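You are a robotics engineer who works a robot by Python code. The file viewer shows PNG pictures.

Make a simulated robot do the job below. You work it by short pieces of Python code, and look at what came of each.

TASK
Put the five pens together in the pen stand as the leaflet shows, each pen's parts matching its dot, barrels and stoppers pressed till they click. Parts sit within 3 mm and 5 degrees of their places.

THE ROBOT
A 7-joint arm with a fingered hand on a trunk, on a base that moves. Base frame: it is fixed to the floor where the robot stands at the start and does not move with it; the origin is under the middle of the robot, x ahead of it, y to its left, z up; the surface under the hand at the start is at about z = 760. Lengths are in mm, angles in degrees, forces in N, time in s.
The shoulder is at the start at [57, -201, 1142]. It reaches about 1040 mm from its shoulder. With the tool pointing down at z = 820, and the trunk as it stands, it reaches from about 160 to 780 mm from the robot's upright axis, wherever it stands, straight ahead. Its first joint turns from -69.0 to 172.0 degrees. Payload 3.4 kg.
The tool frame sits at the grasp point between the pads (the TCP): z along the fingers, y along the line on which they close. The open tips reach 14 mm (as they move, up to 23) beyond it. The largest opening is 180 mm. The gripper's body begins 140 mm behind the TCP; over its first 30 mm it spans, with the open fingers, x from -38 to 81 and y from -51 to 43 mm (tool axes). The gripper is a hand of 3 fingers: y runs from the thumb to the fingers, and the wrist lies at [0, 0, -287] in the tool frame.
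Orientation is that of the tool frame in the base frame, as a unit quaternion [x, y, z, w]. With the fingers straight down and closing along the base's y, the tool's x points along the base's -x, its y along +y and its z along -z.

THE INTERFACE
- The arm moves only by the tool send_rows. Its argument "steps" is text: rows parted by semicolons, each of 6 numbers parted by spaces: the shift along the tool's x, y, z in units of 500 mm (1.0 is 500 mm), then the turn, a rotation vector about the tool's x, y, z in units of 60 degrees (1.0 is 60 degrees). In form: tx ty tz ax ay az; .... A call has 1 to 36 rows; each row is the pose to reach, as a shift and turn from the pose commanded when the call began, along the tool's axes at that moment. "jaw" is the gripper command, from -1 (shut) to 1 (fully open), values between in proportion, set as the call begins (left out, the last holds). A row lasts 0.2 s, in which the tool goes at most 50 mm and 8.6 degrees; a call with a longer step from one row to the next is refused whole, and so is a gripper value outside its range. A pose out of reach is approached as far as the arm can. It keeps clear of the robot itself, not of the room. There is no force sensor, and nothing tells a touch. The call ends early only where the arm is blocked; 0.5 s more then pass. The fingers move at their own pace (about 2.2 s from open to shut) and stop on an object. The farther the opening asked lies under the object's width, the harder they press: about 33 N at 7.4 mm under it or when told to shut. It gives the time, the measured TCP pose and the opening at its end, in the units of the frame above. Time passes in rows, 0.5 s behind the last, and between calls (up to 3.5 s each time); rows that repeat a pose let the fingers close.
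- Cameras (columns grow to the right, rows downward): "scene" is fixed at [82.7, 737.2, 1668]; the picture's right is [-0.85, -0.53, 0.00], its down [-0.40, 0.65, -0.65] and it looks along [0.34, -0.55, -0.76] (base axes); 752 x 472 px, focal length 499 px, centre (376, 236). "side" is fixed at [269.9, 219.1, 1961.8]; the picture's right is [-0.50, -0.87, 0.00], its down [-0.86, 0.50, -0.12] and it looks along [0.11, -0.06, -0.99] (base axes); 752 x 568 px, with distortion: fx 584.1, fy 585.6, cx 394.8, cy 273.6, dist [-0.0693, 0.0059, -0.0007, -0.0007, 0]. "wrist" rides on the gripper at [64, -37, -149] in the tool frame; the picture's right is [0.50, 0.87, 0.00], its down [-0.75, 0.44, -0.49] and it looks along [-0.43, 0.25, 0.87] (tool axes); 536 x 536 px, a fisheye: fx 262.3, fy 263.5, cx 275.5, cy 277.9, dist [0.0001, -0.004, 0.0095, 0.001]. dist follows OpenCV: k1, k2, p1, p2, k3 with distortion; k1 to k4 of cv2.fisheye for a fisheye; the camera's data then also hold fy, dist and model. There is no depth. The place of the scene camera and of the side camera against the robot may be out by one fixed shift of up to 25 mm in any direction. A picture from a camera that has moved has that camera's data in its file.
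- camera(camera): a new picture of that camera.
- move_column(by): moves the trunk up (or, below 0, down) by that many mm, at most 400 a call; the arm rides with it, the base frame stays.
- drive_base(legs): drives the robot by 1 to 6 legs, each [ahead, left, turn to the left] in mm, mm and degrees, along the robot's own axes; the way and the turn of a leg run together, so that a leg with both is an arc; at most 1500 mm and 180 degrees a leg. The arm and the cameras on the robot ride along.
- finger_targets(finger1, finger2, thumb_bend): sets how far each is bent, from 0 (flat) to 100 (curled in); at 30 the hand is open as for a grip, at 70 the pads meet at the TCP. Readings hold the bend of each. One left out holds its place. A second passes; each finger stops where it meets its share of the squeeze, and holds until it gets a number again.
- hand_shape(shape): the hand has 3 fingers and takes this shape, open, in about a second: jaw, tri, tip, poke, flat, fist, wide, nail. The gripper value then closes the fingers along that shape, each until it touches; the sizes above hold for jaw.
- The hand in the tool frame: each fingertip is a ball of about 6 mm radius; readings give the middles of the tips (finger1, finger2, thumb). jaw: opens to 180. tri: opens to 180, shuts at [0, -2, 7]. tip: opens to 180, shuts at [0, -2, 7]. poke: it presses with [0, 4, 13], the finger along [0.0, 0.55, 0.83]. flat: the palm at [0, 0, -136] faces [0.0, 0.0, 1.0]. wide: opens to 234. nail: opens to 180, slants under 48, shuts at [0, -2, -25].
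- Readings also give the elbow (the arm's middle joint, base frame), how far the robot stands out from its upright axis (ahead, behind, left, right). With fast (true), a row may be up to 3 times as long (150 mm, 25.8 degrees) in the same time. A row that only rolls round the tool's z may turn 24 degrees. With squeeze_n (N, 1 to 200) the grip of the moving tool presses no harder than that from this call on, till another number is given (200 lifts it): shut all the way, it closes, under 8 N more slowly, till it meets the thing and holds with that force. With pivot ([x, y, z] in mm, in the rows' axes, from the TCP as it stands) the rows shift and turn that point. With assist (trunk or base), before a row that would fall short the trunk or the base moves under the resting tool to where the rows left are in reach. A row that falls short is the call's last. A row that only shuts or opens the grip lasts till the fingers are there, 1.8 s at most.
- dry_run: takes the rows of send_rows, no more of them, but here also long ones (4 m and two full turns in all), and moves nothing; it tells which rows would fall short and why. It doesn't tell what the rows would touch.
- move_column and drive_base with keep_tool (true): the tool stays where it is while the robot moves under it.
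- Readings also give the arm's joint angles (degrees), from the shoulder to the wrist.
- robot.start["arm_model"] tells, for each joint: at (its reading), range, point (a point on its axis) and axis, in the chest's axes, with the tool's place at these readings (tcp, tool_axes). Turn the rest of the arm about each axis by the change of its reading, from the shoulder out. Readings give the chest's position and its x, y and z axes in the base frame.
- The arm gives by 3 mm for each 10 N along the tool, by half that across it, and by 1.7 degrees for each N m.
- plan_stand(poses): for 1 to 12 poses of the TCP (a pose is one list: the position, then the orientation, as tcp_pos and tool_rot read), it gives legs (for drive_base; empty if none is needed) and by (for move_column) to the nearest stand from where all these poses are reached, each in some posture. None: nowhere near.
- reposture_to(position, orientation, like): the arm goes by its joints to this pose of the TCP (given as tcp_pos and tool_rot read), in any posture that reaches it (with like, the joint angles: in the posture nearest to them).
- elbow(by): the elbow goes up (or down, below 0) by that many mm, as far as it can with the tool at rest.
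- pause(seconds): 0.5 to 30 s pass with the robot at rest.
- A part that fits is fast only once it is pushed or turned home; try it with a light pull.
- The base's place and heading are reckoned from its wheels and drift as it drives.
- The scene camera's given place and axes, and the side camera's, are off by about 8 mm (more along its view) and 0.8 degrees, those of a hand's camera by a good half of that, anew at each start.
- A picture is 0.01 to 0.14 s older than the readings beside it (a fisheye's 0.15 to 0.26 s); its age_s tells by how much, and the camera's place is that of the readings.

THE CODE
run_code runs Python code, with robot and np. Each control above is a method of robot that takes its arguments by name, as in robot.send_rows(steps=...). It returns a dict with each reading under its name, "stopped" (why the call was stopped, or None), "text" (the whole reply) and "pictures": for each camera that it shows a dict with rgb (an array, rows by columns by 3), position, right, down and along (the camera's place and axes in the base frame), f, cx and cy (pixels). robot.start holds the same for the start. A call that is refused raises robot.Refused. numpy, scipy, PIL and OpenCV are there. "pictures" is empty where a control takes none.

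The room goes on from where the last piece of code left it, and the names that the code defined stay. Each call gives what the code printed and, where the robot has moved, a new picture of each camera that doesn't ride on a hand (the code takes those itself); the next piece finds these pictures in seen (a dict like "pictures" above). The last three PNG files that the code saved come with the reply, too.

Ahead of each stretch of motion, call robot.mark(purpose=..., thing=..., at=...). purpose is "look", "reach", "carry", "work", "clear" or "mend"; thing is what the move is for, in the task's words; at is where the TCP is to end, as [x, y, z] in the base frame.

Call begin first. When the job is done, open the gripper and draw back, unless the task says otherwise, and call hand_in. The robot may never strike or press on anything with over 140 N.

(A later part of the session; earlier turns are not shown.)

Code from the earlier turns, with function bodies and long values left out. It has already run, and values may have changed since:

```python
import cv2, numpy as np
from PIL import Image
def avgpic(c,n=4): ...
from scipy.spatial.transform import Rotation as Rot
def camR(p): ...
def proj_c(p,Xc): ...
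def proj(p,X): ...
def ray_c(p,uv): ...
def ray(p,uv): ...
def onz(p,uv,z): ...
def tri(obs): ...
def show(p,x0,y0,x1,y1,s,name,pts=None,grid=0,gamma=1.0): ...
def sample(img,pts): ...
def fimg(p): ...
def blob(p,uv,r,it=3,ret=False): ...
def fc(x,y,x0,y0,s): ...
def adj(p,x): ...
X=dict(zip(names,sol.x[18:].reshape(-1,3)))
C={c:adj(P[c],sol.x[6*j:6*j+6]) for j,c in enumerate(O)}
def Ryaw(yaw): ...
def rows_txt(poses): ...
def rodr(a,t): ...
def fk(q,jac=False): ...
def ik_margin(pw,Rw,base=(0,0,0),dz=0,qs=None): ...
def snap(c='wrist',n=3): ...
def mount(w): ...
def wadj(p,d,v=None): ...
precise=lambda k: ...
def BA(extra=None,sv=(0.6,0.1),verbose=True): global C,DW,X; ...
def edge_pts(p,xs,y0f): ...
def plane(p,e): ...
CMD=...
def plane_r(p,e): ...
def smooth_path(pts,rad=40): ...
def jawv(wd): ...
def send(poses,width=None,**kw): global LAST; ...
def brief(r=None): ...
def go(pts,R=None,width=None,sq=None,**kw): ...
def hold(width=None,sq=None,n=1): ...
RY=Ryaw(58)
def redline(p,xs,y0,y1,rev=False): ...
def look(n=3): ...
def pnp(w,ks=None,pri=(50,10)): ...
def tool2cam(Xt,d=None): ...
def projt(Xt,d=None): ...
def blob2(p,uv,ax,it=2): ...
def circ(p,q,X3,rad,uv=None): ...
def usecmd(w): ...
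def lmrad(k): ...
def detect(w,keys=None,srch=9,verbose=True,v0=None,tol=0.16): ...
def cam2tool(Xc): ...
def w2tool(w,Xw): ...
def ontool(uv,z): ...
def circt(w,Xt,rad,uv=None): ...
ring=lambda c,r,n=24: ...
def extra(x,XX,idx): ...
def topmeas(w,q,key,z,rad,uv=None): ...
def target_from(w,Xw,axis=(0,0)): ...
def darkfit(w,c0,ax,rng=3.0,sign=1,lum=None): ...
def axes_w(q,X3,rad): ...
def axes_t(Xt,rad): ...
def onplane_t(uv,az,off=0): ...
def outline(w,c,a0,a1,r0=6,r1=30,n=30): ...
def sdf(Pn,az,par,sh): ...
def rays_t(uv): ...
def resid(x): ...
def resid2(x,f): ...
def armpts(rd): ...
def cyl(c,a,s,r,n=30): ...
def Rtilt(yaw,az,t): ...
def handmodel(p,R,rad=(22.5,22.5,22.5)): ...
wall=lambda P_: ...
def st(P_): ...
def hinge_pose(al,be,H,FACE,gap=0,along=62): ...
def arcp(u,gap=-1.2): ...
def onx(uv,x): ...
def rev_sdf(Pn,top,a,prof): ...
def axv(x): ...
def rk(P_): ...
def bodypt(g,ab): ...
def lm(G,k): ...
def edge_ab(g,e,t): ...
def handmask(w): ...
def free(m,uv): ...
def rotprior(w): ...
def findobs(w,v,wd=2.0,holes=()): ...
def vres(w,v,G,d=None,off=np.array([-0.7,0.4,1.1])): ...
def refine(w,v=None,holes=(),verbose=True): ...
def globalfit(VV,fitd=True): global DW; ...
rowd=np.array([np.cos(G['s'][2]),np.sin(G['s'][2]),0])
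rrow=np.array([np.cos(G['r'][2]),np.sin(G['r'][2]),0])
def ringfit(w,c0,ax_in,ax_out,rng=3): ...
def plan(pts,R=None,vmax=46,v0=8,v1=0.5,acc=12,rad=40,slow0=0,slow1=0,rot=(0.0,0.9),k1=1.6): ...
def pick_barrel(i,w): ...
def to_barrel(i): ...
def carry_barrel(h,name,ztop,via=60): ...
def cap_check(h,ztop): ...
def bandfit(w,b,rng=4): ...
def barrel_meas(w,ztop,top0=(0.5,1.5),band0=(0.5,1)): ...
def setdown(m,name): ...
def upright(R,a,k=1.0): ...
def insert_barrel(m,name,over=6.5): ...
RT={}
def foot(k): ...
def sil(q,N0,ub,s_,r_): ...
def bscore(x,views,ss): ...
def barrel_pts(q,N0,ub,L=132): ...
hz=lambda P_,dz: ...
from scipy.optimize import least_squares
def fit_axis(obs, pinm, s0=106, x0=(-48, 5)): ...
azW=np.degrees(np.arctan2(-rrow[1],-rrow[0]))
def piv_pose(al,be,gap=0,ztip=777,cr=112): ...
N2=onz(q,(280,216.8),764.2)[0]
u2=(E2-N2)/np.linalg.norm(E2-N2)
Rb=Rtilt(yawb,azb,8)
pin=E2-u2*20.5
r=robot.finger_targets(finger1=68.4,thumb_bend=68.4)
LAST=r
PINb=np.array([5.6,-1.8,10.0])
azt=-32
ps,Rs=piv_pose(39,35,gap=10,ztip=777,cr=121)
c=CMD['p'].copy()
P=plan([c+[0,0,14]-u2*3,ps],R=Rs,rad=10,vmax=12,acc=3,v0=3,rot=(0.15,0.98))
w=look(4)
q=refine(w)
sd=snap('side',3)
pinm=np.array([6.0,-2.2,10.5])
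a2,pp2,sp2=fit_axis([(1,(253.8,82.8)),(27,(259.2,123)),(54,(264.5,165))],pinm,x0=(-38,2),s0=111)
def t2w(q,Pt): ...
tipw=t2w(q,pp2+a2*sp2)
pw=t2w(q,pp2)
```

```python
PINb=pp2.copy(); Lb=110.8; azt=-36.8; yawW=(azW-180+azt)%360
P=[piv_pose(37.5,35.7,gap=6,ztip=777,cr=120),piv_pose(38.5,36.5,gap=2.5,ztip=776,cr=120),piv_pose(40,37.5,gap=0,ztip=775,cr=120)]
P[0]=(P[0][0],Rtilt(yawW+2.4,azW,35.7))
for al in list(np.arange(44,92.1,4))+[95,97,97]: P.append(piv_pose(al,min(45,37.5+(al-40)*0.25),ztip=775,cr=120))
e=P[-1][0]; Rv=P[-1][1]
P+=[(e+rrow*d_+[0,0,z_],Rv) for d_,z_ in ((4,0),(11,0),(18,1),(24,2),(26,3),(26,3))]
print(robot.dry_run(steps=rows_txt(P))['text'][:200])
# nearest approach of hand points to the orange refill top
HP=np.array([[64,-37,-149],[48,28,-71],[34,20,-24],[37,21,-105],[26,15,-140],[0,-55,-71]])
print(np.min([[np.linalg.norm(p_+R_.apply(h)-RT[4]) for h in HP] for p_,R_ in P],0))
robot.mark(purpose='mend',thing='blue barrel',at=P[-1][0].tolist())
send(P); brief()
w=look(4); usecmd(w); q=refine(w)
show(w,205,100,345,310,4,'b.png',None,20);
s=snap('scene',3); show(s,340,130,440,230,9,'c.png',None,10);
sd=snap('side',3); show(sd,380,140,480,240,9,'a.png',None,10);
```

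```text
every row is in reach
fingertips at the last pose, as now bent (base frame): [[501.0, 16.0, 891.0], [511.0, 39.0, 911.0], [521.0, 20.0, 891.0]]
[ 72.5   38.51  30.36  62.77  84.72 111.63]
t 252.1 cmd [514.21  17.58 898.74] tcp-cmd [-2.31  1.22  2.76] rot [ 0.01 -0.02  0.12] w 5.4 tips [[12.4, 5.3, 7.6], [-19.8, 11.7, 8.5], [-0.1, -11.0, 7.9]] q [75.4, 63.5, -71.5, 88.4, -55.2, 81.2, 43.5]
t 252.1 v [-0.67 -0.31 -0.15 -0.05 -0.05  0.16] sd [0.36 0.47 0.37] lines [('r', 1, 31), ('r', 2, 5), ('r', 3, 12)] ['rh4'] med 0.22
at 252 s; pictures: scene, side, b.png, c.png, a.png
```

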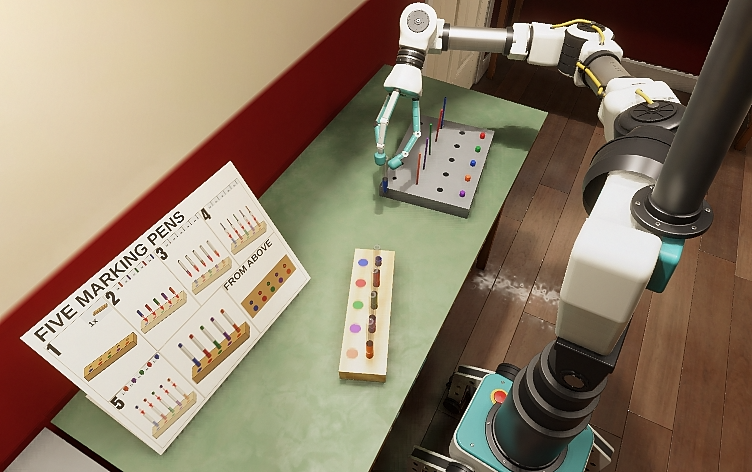

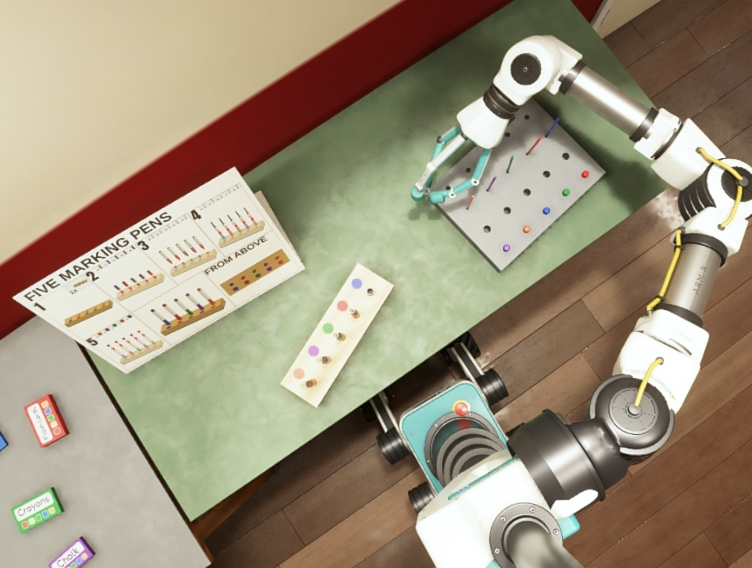

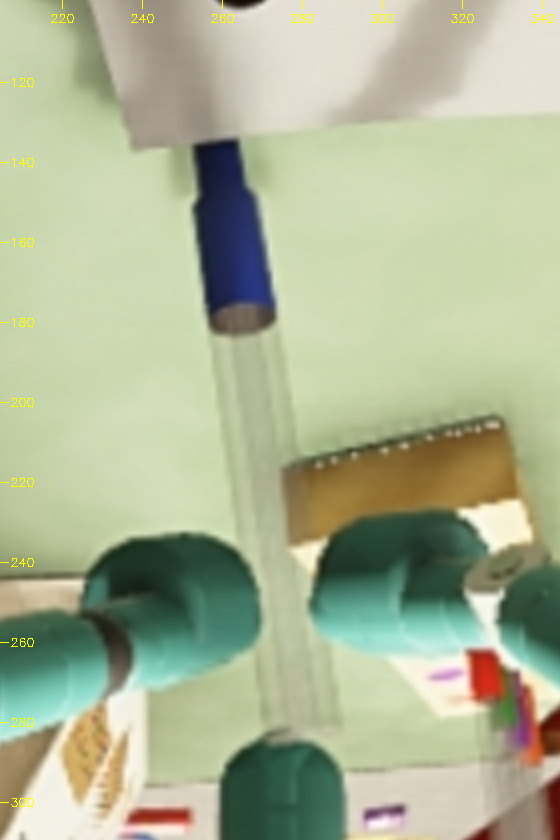

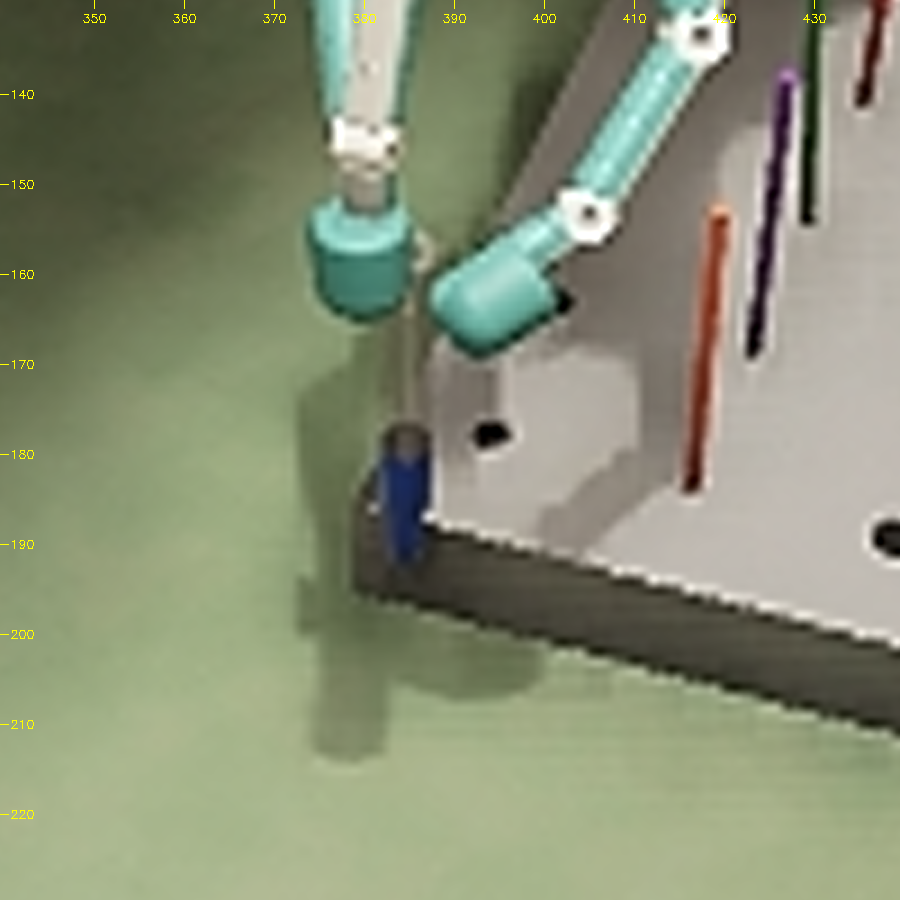

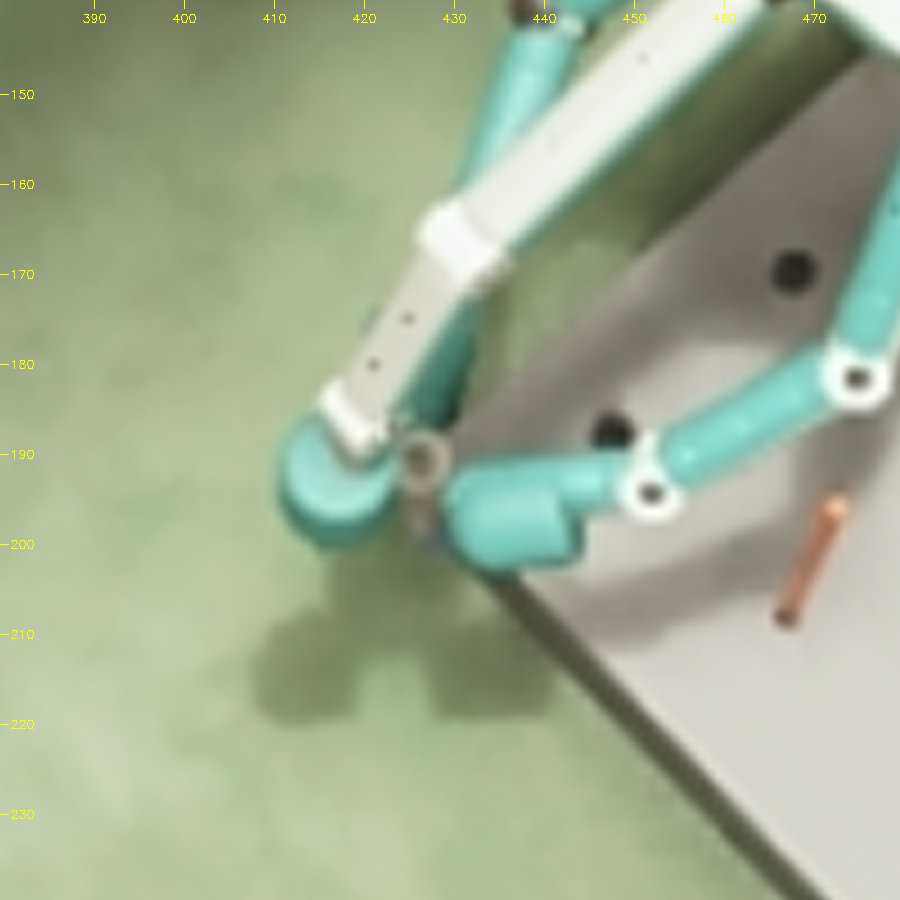

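```python
pinm=np.array([4.2,-1.6,9.8])
a2,pp2,sp2=fit_axis([(27,(260.3,150.3)),(54,(264.7,179))],pinm,x0=(-38,38),s0=111)
tipw=t2w(q,pp2+a2*sp2); pw=t2w(q,pp2)
print(a2,pp2,sp2,'world',Rv.apply(a2),np.degrees(np.arcsin(-Rv.apply(a2)[2])),'tip',rk(tipw),tipw[2],'pin',rk(pw),pw[2])
print('scene',proj(C['scene'],tipw),proj(C['scene'],t2w(q,pp2+a2*(sp2-54))),'side top',proj(C['side'],t2w(q,pp2+a2*(sp2-131.5))))
show(w,245,125,290,190,14,'a.png',[projt(pp2+a2*(sp2-s_))[0] for s_ in (1,27,54)],10,0.6);
```

```text
[-40.1  37.  111.8   0.    0.    0. ] [ 0. -0. -0.  0.  0.  0.  0.]
[ 0.61 -0.51  0.6 ] [ 4.21 -1.58  9.8 ] 111.82113443729072 world [ 0.08 -0.13 -0.99] 81.60836850193989 tip [[265.17 125.03]] 777.8246007076277 pin [[280.76 119.74]] 888.4282506189672
scene [[384.23 191.93]] [[384.96 178.37]] side top [[427.75 190.19]]
at 252 s; pictures: a.png
```

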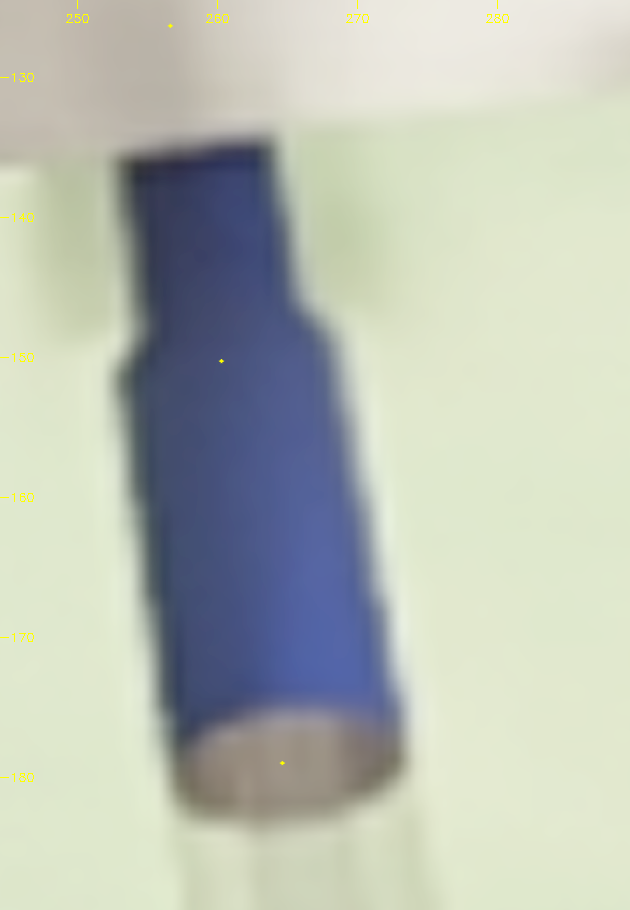

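```python
Rn=upright(Rv,a2); capw=X['h0']+[0,0,20]
ph=capw+[0,0,24]-Rn.apply(pp2+a2*sp2)-np.array([-1.0,0.8,0.8]); print(ph)
c=CMD['p'].copy()
P=plan([c+rrow*30+[0,0,50],ph+[0,0,12]-rowd*25,ph],R=Rn,rad=25,vmax=26,acc=4,v0=4,rot=(0.1,0.8))
r=robot.dry_run(steps=rows_txt(P+[(ph-[0,0,55],Rn)])); print(r['text'][:200])
assert 'every row is in reach' in r['text']
robot.mark(purpose='carry',thing='blue barrel',at=(ph-[0,0,46]).tolist())
send(P); brief()
w=look(4); usecmd(w); q=refine(w)
show(w,225,90,325,300,5,'b.png',None,20);
s=snap('scene',4); show(s,345,180,415,280,10,'c.png',None,10);
sd=snap('side',4); show(sd,335,250,415,330,10,'a.png',None,10);
```

```text
[417.86 199.25 959.26]
every row is in reach
fingertips at the last pose, as now bent (base frame): [[404.0, 198.0, 897.0], [415.0, 219.0, 920.0], [423.0, 203.0, 896.0]]
t 255.4 cmd [417.86 199.25 959.26] tcp-cmd [-1.56 -1.15  2.34] rot [0.03 0.1  0.12] w 4.8 tips [[12.4, 5.3, 7.6], [-19.8, 11.7, 8.5], [-0.1, -11.0, 7.9]] q [78.0, 56.9, -73.2, 111.3, -55.1, 63.8, 68.8]
t 255.4 v [ 0.21 -0.44  1.02 -0.07  0.26  0.04] sd [0.55 0.29 0.61] lines [('s', 0, 14), ('s', 2, 33), ('s', 3, 25)] ['d0', 'd3', 'd4'] med 0.22
at 255 s; pictures: scene, side, b.png, c.png, a.png
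```

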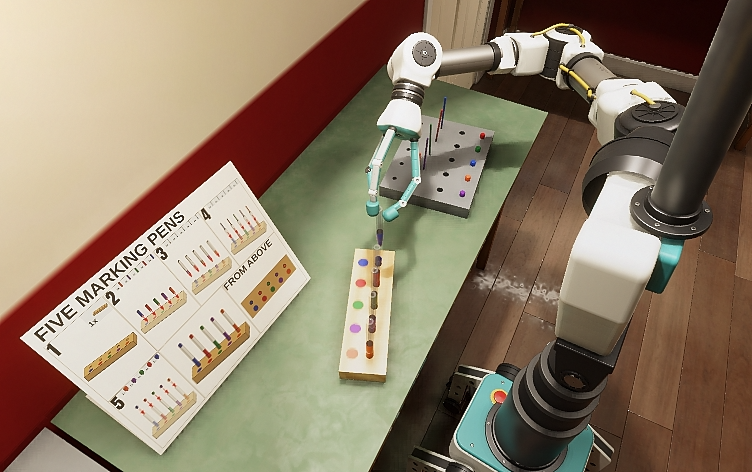

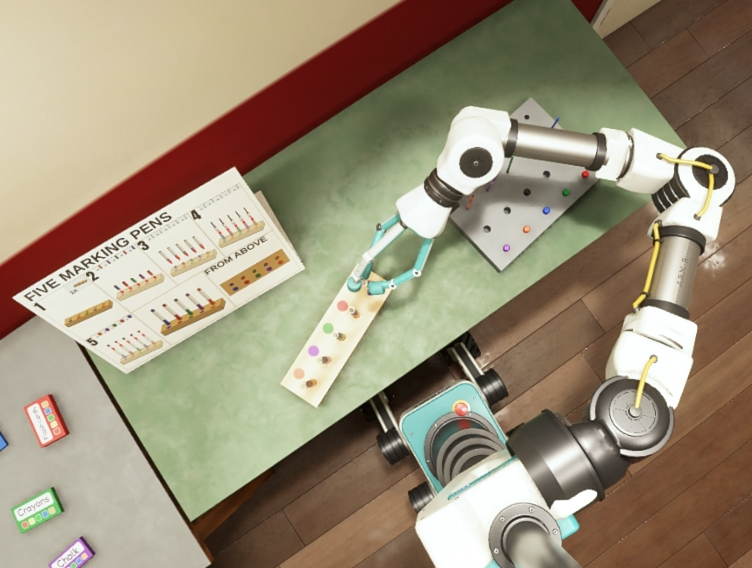

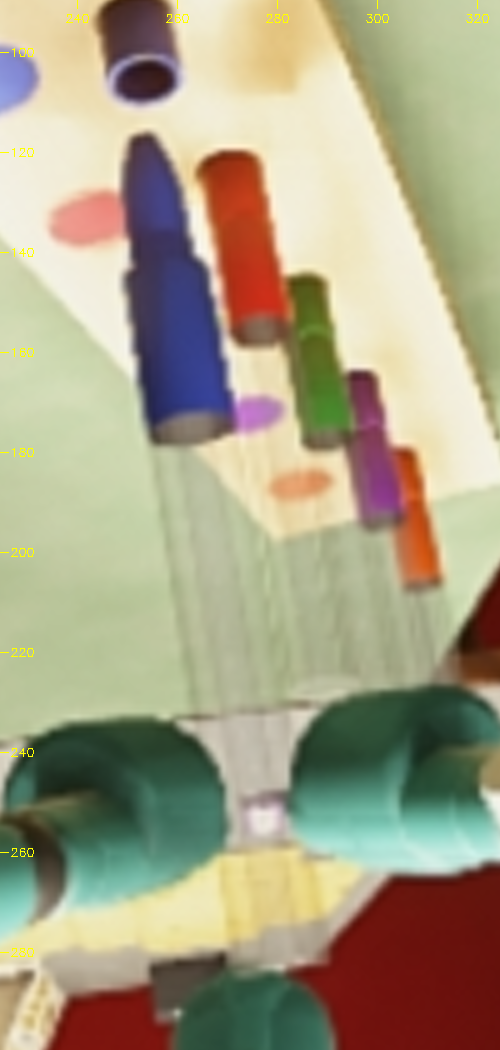

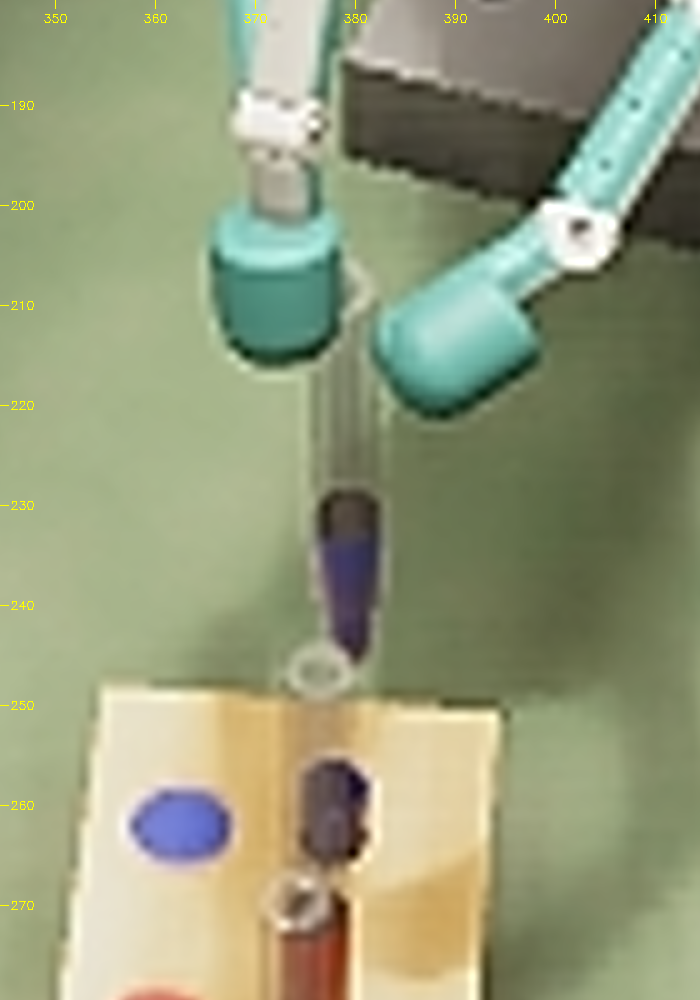

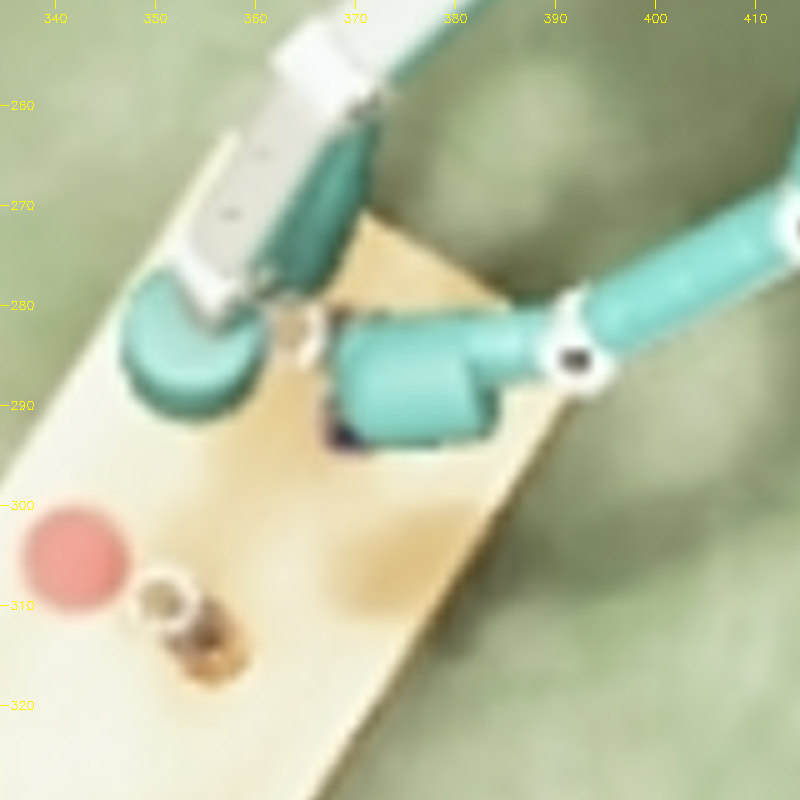

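```python
Image.fromarray(np.hstack([show(w,238,88,278,185,10,None,None,10,0.6)])).save('a.png')
capw=X['h0']+[0,0,20]
ax=axes_w(q,capw,5.3); d=darkfit(w,proj(q,capw)[0],ax,3); capm=onz(q,d[0],capw[2])[0]; print('cap',proj(q,capw),d,capm)
print('scene cap',proj(C['scene'],capw),'red top',proj(C['scene'],X['h1']+[0,0,121]),'side red top',proj(C['side'],X['h1']+[0,0,121]))
def fit3(obs,pinw,a0,s0=111.8):
    def mk(x):
        a=np.array([x[0],x[1],-100.]); return a/np.linalg.norm(a),pinw+x[3:6]
    def res(x):
        a,p=mk(x); return np.r_[np.concatenate([(proj(cam,p+a*(x[2]-s_))[0]-uv)/sg for cam,s_,uv,sg in obs]),x[3:6]/2.0]
    s=least_squares(res,np.r_[0,0,s0,0,0,0]); a,p=mk(s.x); print(np.round(s.x,1),np.round(s.fun,1)); return a,p,s.x[2]
pinw=t2w(q,pp2)
obs=[(q,1,(253.2,117.3),0.6),(q,27,(257.8,145.6),0.8),(q,54,(262.5,175),0.6),(C['scene'],54,(379.5,231),0.5),(C['scene'],131.5,(378.2,208.2),0.7),(C['side'],131.5,(363.6,282.7),0.7)]
aw,pw,sp3=fit3(obs,pinw,None); tipw=pw+aw*sp3
print(aw,np.degrees(np.arccos(-aw[2])),'tip',tipw,tipw-capm,proj(C['scene'],tipw))
```

```text
cap [[253.77 107.41]] (array([253.67, 105.8 ]), np.float64(0.9955489942399874), np.float64(2.1392340791319584)) [414.34 202.67 814.95]
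scene cap [[378.08 257.61]] red top [[377.16 247.69]] side red top [[350.95 310.16]]
[  2.7 -12.4 112.2   0.3   2.   -0.2] [ 0.1  0.5 -0.3 -1.8  0.   0.9  0.1  0.2  0.9 -0.  -0.2 -0.6  0.2  1.  -0.1]
[ 0.03 -0.12 -0.99] 7.209205595005298 tip [418.28 191.65 839.37] [  3.94 -11.02  24.42] [[380.01 245.3 ]]
at 255 s; pictures: a.png
```

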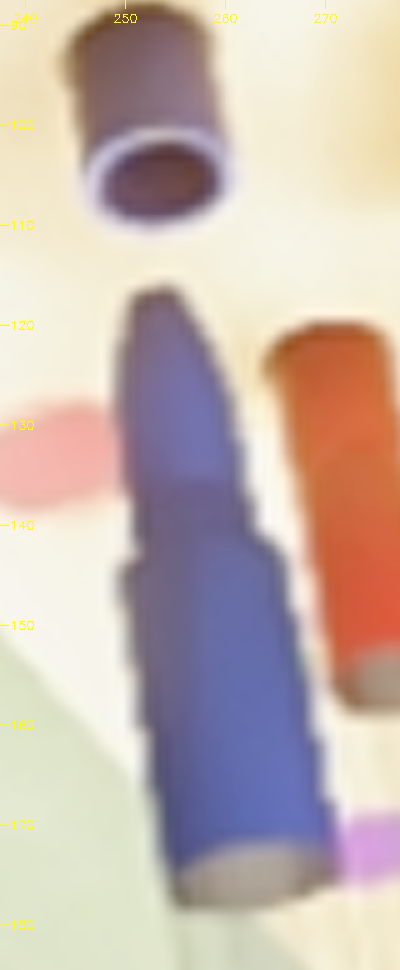

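```python
Rc=CMD['R']; c=CMD['p'].copy()
at=Rc.inv().apply(aw); tipt=w2tool(w,tipw)[0]; capc=c+Rc.apply(w2tool(w,capm)[0])
Rn=upright(Rc,at); pn=capc+[0,0,7]-Rn.apply(tipt); print(pn,tipt)
go([pn],R=Rn,vmax=7,acc=3,v0=3)
w=look(4); usecmd(w); q=refine(w)
s=snap('scene',4); sd=snap('side',4)
Image.fromarray(np.hstack([show(w,235,88,285,188,10,None,None,10,0.6),show(s,350,190,410,290,10,None,None,10),show(sd,340,250,390,350,10,None,None,10)])).save('a.png')
```

```text
[417.27 195.42 941.76] [ 77.52 -64.31  67.13]
t 256.8 cmd [417.27 195.42 941.76] tcp-cmd [-1.97 -0.82  2.54] rot [0.02 0.04 0.21] w 4.8 tips [[12.4, 5.3, 7.6], [-19.8, 11.7, 8.5], [-0.1, -11.0, 7.9]] q [69.8, 59.1, -71.6, 110.6, -49.8, 60.2, 58.4]
t 256.8 v [-0.78  1.69  3.44 -0.64 -0.1   0.08] sd [0.49 0.27 0.71] lines [('s', 0, 14), ('s', 2, 24), ('s', 3, 20)] ['d0', 'd4'] med 0.2
at 257 s; pictures: scene, side, a.png
```

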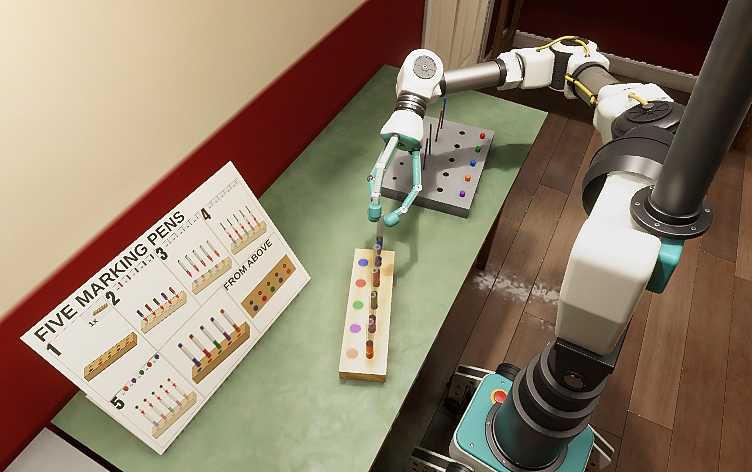

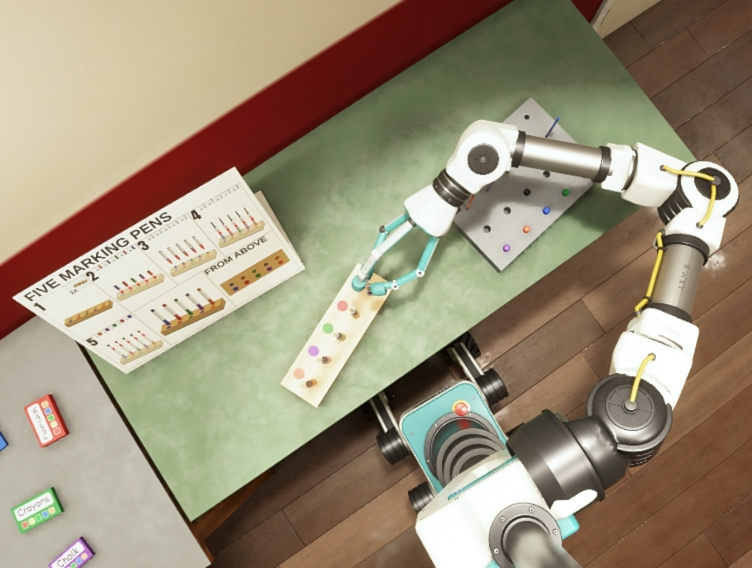

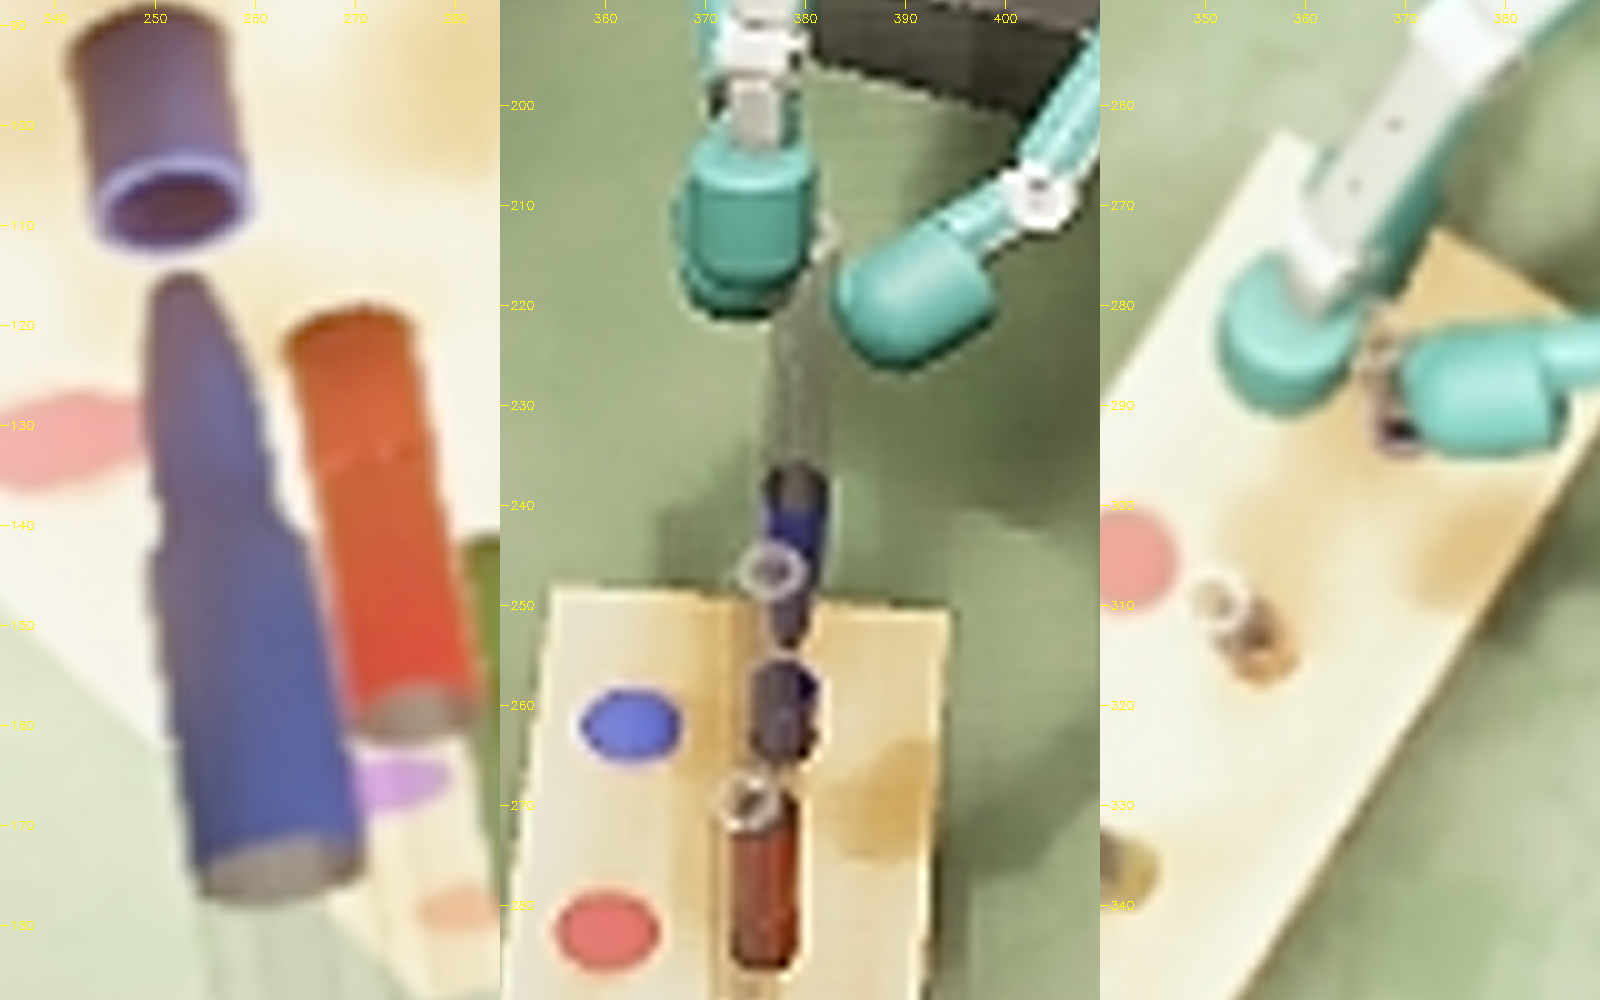

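```python
def reloff(P0,obs):
    f=lambda d:np.concatenate([(proj(c_,P0+d)[0]-proj(c_,P0)[0]-(np.array(t_)-m_))/sg for c_,t_,m_,sg in obs])
    s_=least_squares(f,np.zeros(3)); print('off',s_.x,'sd',np.sqrt(np.diag(np.linalg.inv(s_.jac.T@s_.jac))),np.round(s_.fun,1)); return s_.x
d=darkfit(w,proj(q,capm)[0],axes_w(q,capm,5.3),3); print(d,onz(q,d[0],capw[2]))
off=reloff(capm,[(q,(252.3,116.0),d[0],0.6),(C['scene'],(378.4,253.6),(377.9,258.0),0.4)])
obs=[(q,1,(252.3,116.0),0.6),(q,27,(257.3,143.5),1.2),(q,54,(262.3,174.5),0.6),(C['scene'],54,(379.1,238),0.5),(C['scene'],131.5,(379.6,213),0.9),(C['side'],131.5,(368,284),1)]
aw,pw,sp3=fit3(obs,t2w(q,pp2),None); tipw=pw+aw*sp3; print(aw,tipw-onz(q,d[0],capw[2])[0])
```

```text
(array([251.91, 108.66]), np.float64(0.9802900956242423), np.float64(1.992232271530067)) [[414.5  202.1  814.95]]
off [ 1.21 -3.43 10.45] sd [0.42 0.71 0.63] [-0.  0.  0.  0.]
[  1.9  -1.8 112.1  -0.    0.5  -0. ] [-0.1  0.1 -0.3 -0.5  0.1  0.2  0.6  0.3  1.2 -0.1 -1.3 -1.  -0.   0.2 -0. ]
[ 0.02 -0.02 -1.  ] [ 0.82 -0.93  7.6 ]
at 257 s; pictures: none, as the robot has not moved
```

```python
c=CMD['p'].copy(); Rn=CMD['R']; e=c+[-1.0,2.7,-7]
send([(c+[-0.7,2.0,-3],Rn),(c+[-1,2.7,-6],Rn),(e,Rn),(e,Rn)]); brief()
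w=look(4); usecmd(w); q=refine(w)
s=snap('scene',6)
Image.fromarray(np.hstack([show(w,235,88,275,138,18,None,None,10,0.6),show(s,363,225,393,275,18,None,None,10,0.6)])).save('a.png')
```

```text
t 257.7 cmd [416.27 198.12 934.76] tcp-cmd [-2.97  0.78  2.14] rot [ 0.11 -0.12  0.29] w 4.8 tips [[12.4, 5.3, 7.6], [-19.8, 11.7, 8.5], [-0.1, -11.0, 7.9]] q [69.1, 58.8, -71.9, 110.6, -50.3, 59.6, 58.0]
t 257.7 v [-1.34  1.08  1.13  0.06 -0.25  0.06] sd [0.52 0.34 0.54] lines [('s', 0, 14), ('s', 2, 21), ('s', 3, 19)] ['d0'] med 0.18
at 258 s; pictures: scene, side, a.png
```

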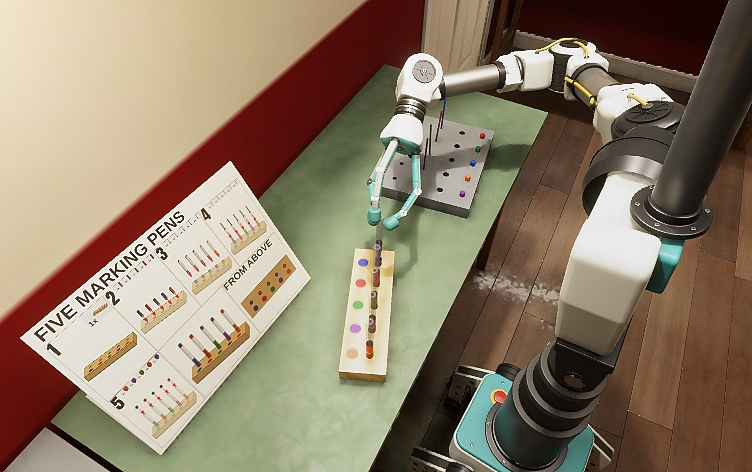

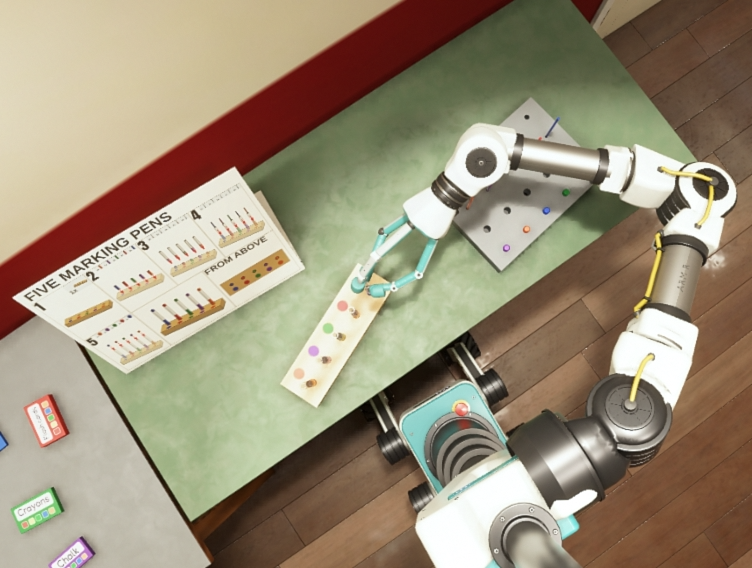

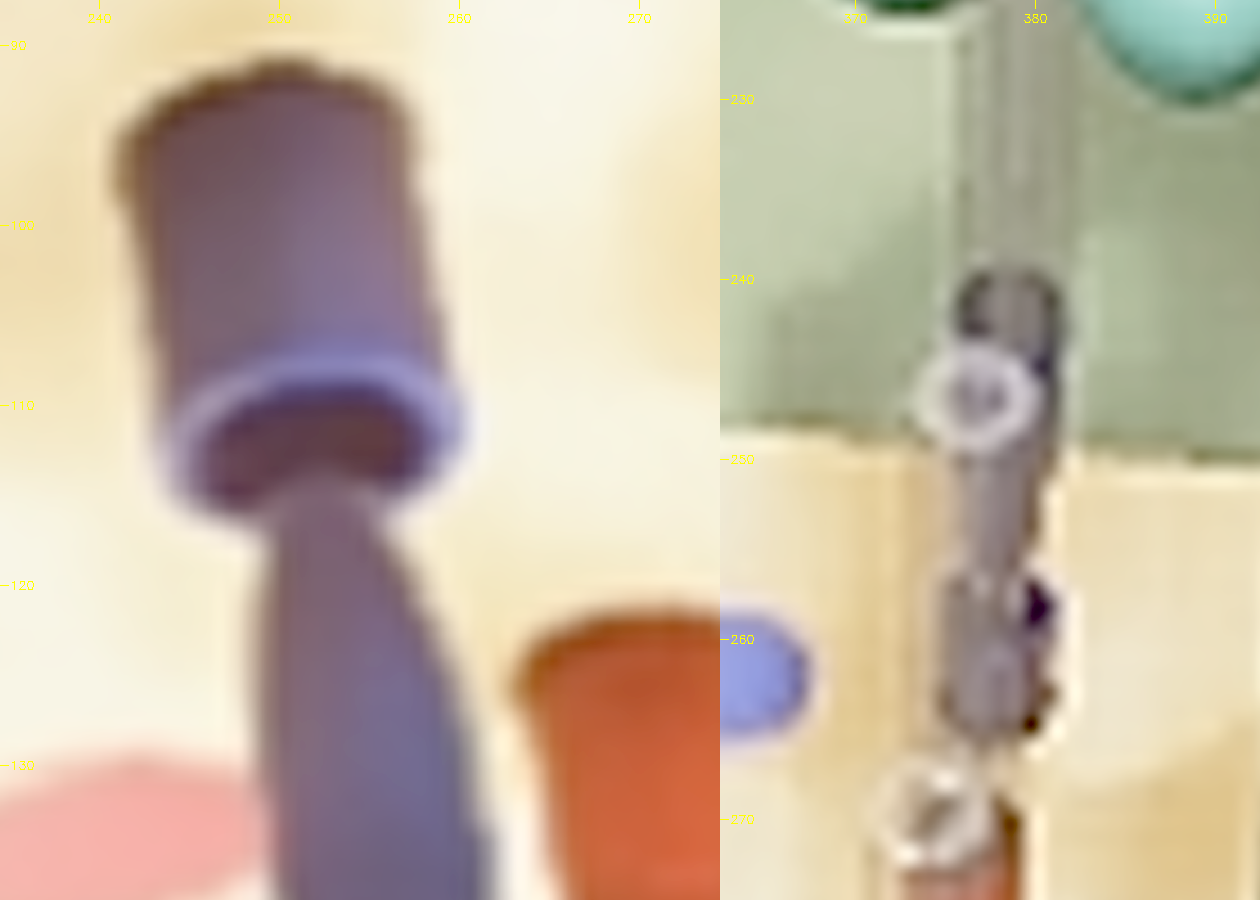

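```python
c=CMD['p'].copy()
go([c+[0,0,-10],c+[0.3,0.3,-25]],rad=3,vmax=6,acc=2,v0=3)
w=look(4); usecmd(w); q=refine(w)
s=snap('scene',4)
Image.fromarray(np.hstack([show(w,230,110,290,210,9,None,None,10,0.6),show(s,350,190,410,290,9,None,None,10,0.8)])).save('a.png')
```

```text
t 259.4 cmd [416.57 198.42 909.76] tcp-cmd [-1.27 -0.92  2.04] rot [ 0.11 -0.12  0.29] w 4.8 tips [[12.4, 5.3, 7.6], [-19.8, 11.7, 8.5], [-0.1, -11.0, 7.9]] q [66.7, 58.5, -72.6, 109.6, -51.1, 58.6, 55.4]
t 259.4 v [-1.03  1.59  1.49 -0.05 -0.17  0.11] sd [0.51 0.36 0.53] lines [('s', 0, 14), ('s', 2, 15), ('s', 3, 12)] ['d0'] med 0.22
at 259 s; pictures: scene, side, a.png
```

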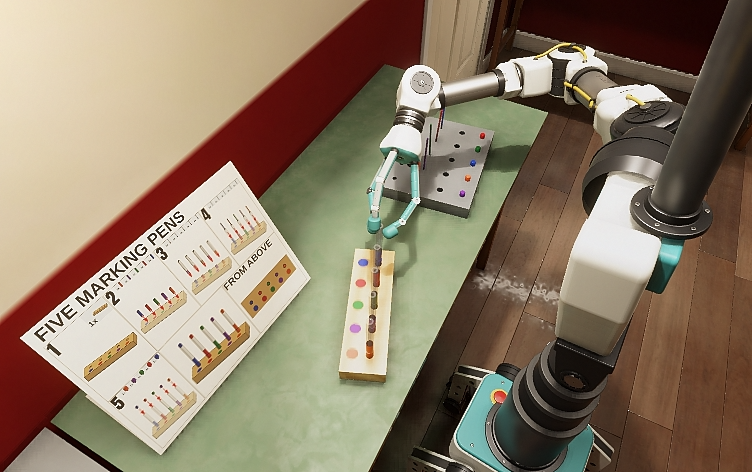

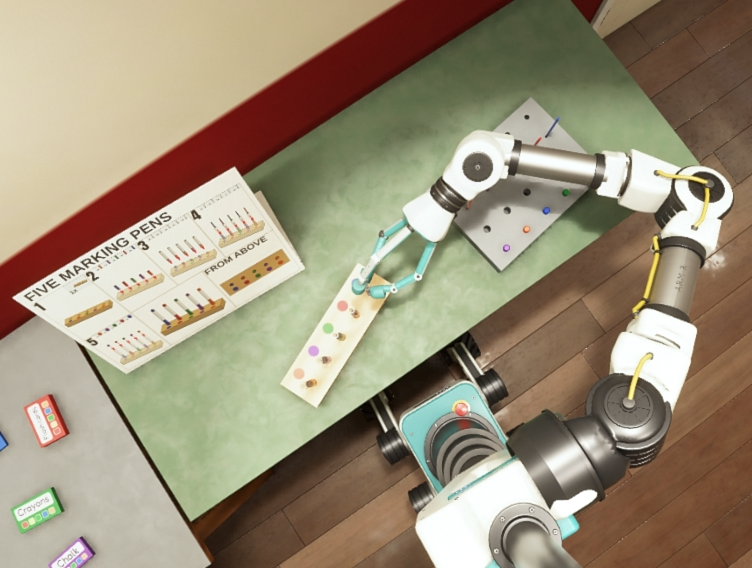

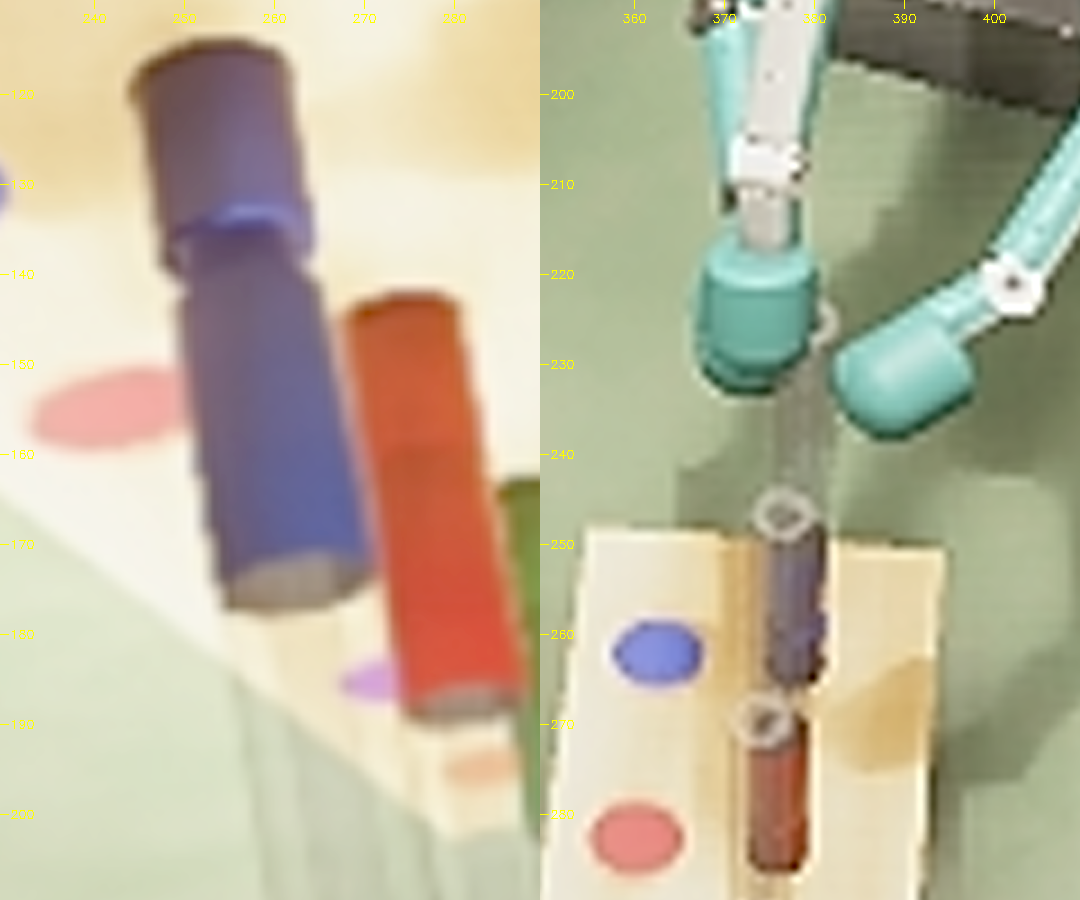

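```python
c=CMD['p'].copy(); Rc=CMD['R']; ph=X['h0']+[1,-0.8,0]; ph[2]=944
robot.mark(purpose='clear',thing='blue barrel',at=ph.tolist())
send([(c,Rc)]*2,width=33); brief()
ss=lambda u:(lambda t:t*t*(3-2*t))(np.clip(u,0,1)); rv=(RY*Rc.inv()).as_rotvec(); n=14
P=[(np.r_[c[:2]+(ph[:2]-c[:2])*ss((k-2)/(n-2)),c[2]+(ph[2]-c[2])*ss(k/7)],Rot.from_rotvec(rv*ss((k-2)/(n-2)))*Rc) for k in range(1,n+1)]+[(ph,RY)]
assert LAST['grip_width']>25
send(P); brief()
w=look(4); usecmd(w); q=refine(w)
t=w2tool(w,X['h0']+[0,0,125])[0]; print(t)
s=snap('scene',4); sd=snap('side',4)
Image.fromarray(np.hstack([show(w,235,190,315,290,9,None,[projt(t)[0]],10),show(s,350,190,410,290,9,None,None,10,0.8)])).save('a.png')
```

```text
t 260.4 cmd [416.57 198.42 909.76] tcp-cmd [-1.17 -0.92  1.94] rot [ 0.11 -0.12  0.29] w 32.3 tips [[20.6, 10.2, 8.2], [-25.8, 15.0, 8.5], [-0.4, -21.2, 8.2]] q [66.7, 58.5, -72.6, 109.6, -51.1, 58.6, 55.4]
t 263.9 cmd [415.07 203.97 944.  ] tcp-cmd [-2.27 -0.57  2.6 ] rot [-0.01  0.26  0.25] w 31.2 tips [[20.3, 10.9, 7.8], [-19.8, 10.5, 8.2], [0.3, -22.9, 8.3]] q [108.3, 27.3, -88.4, 108.7, -78.5, 93.3, 113.7]
t 263.9 v [-0.3  -0.22 -0.27  0.57  0.27  0.04] sd [0.76 0.54 0.18] lines [('s', 0, 14), ('s', 2, 24), ('s', 3, 13), ('r', 1, 36), ('r', 3, 5)] ['d1', 'd3', 'd4'] med 0.21
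[ 0.52 -0.55 24.54]
at 264 s; pictures: scene, side, a.png
```

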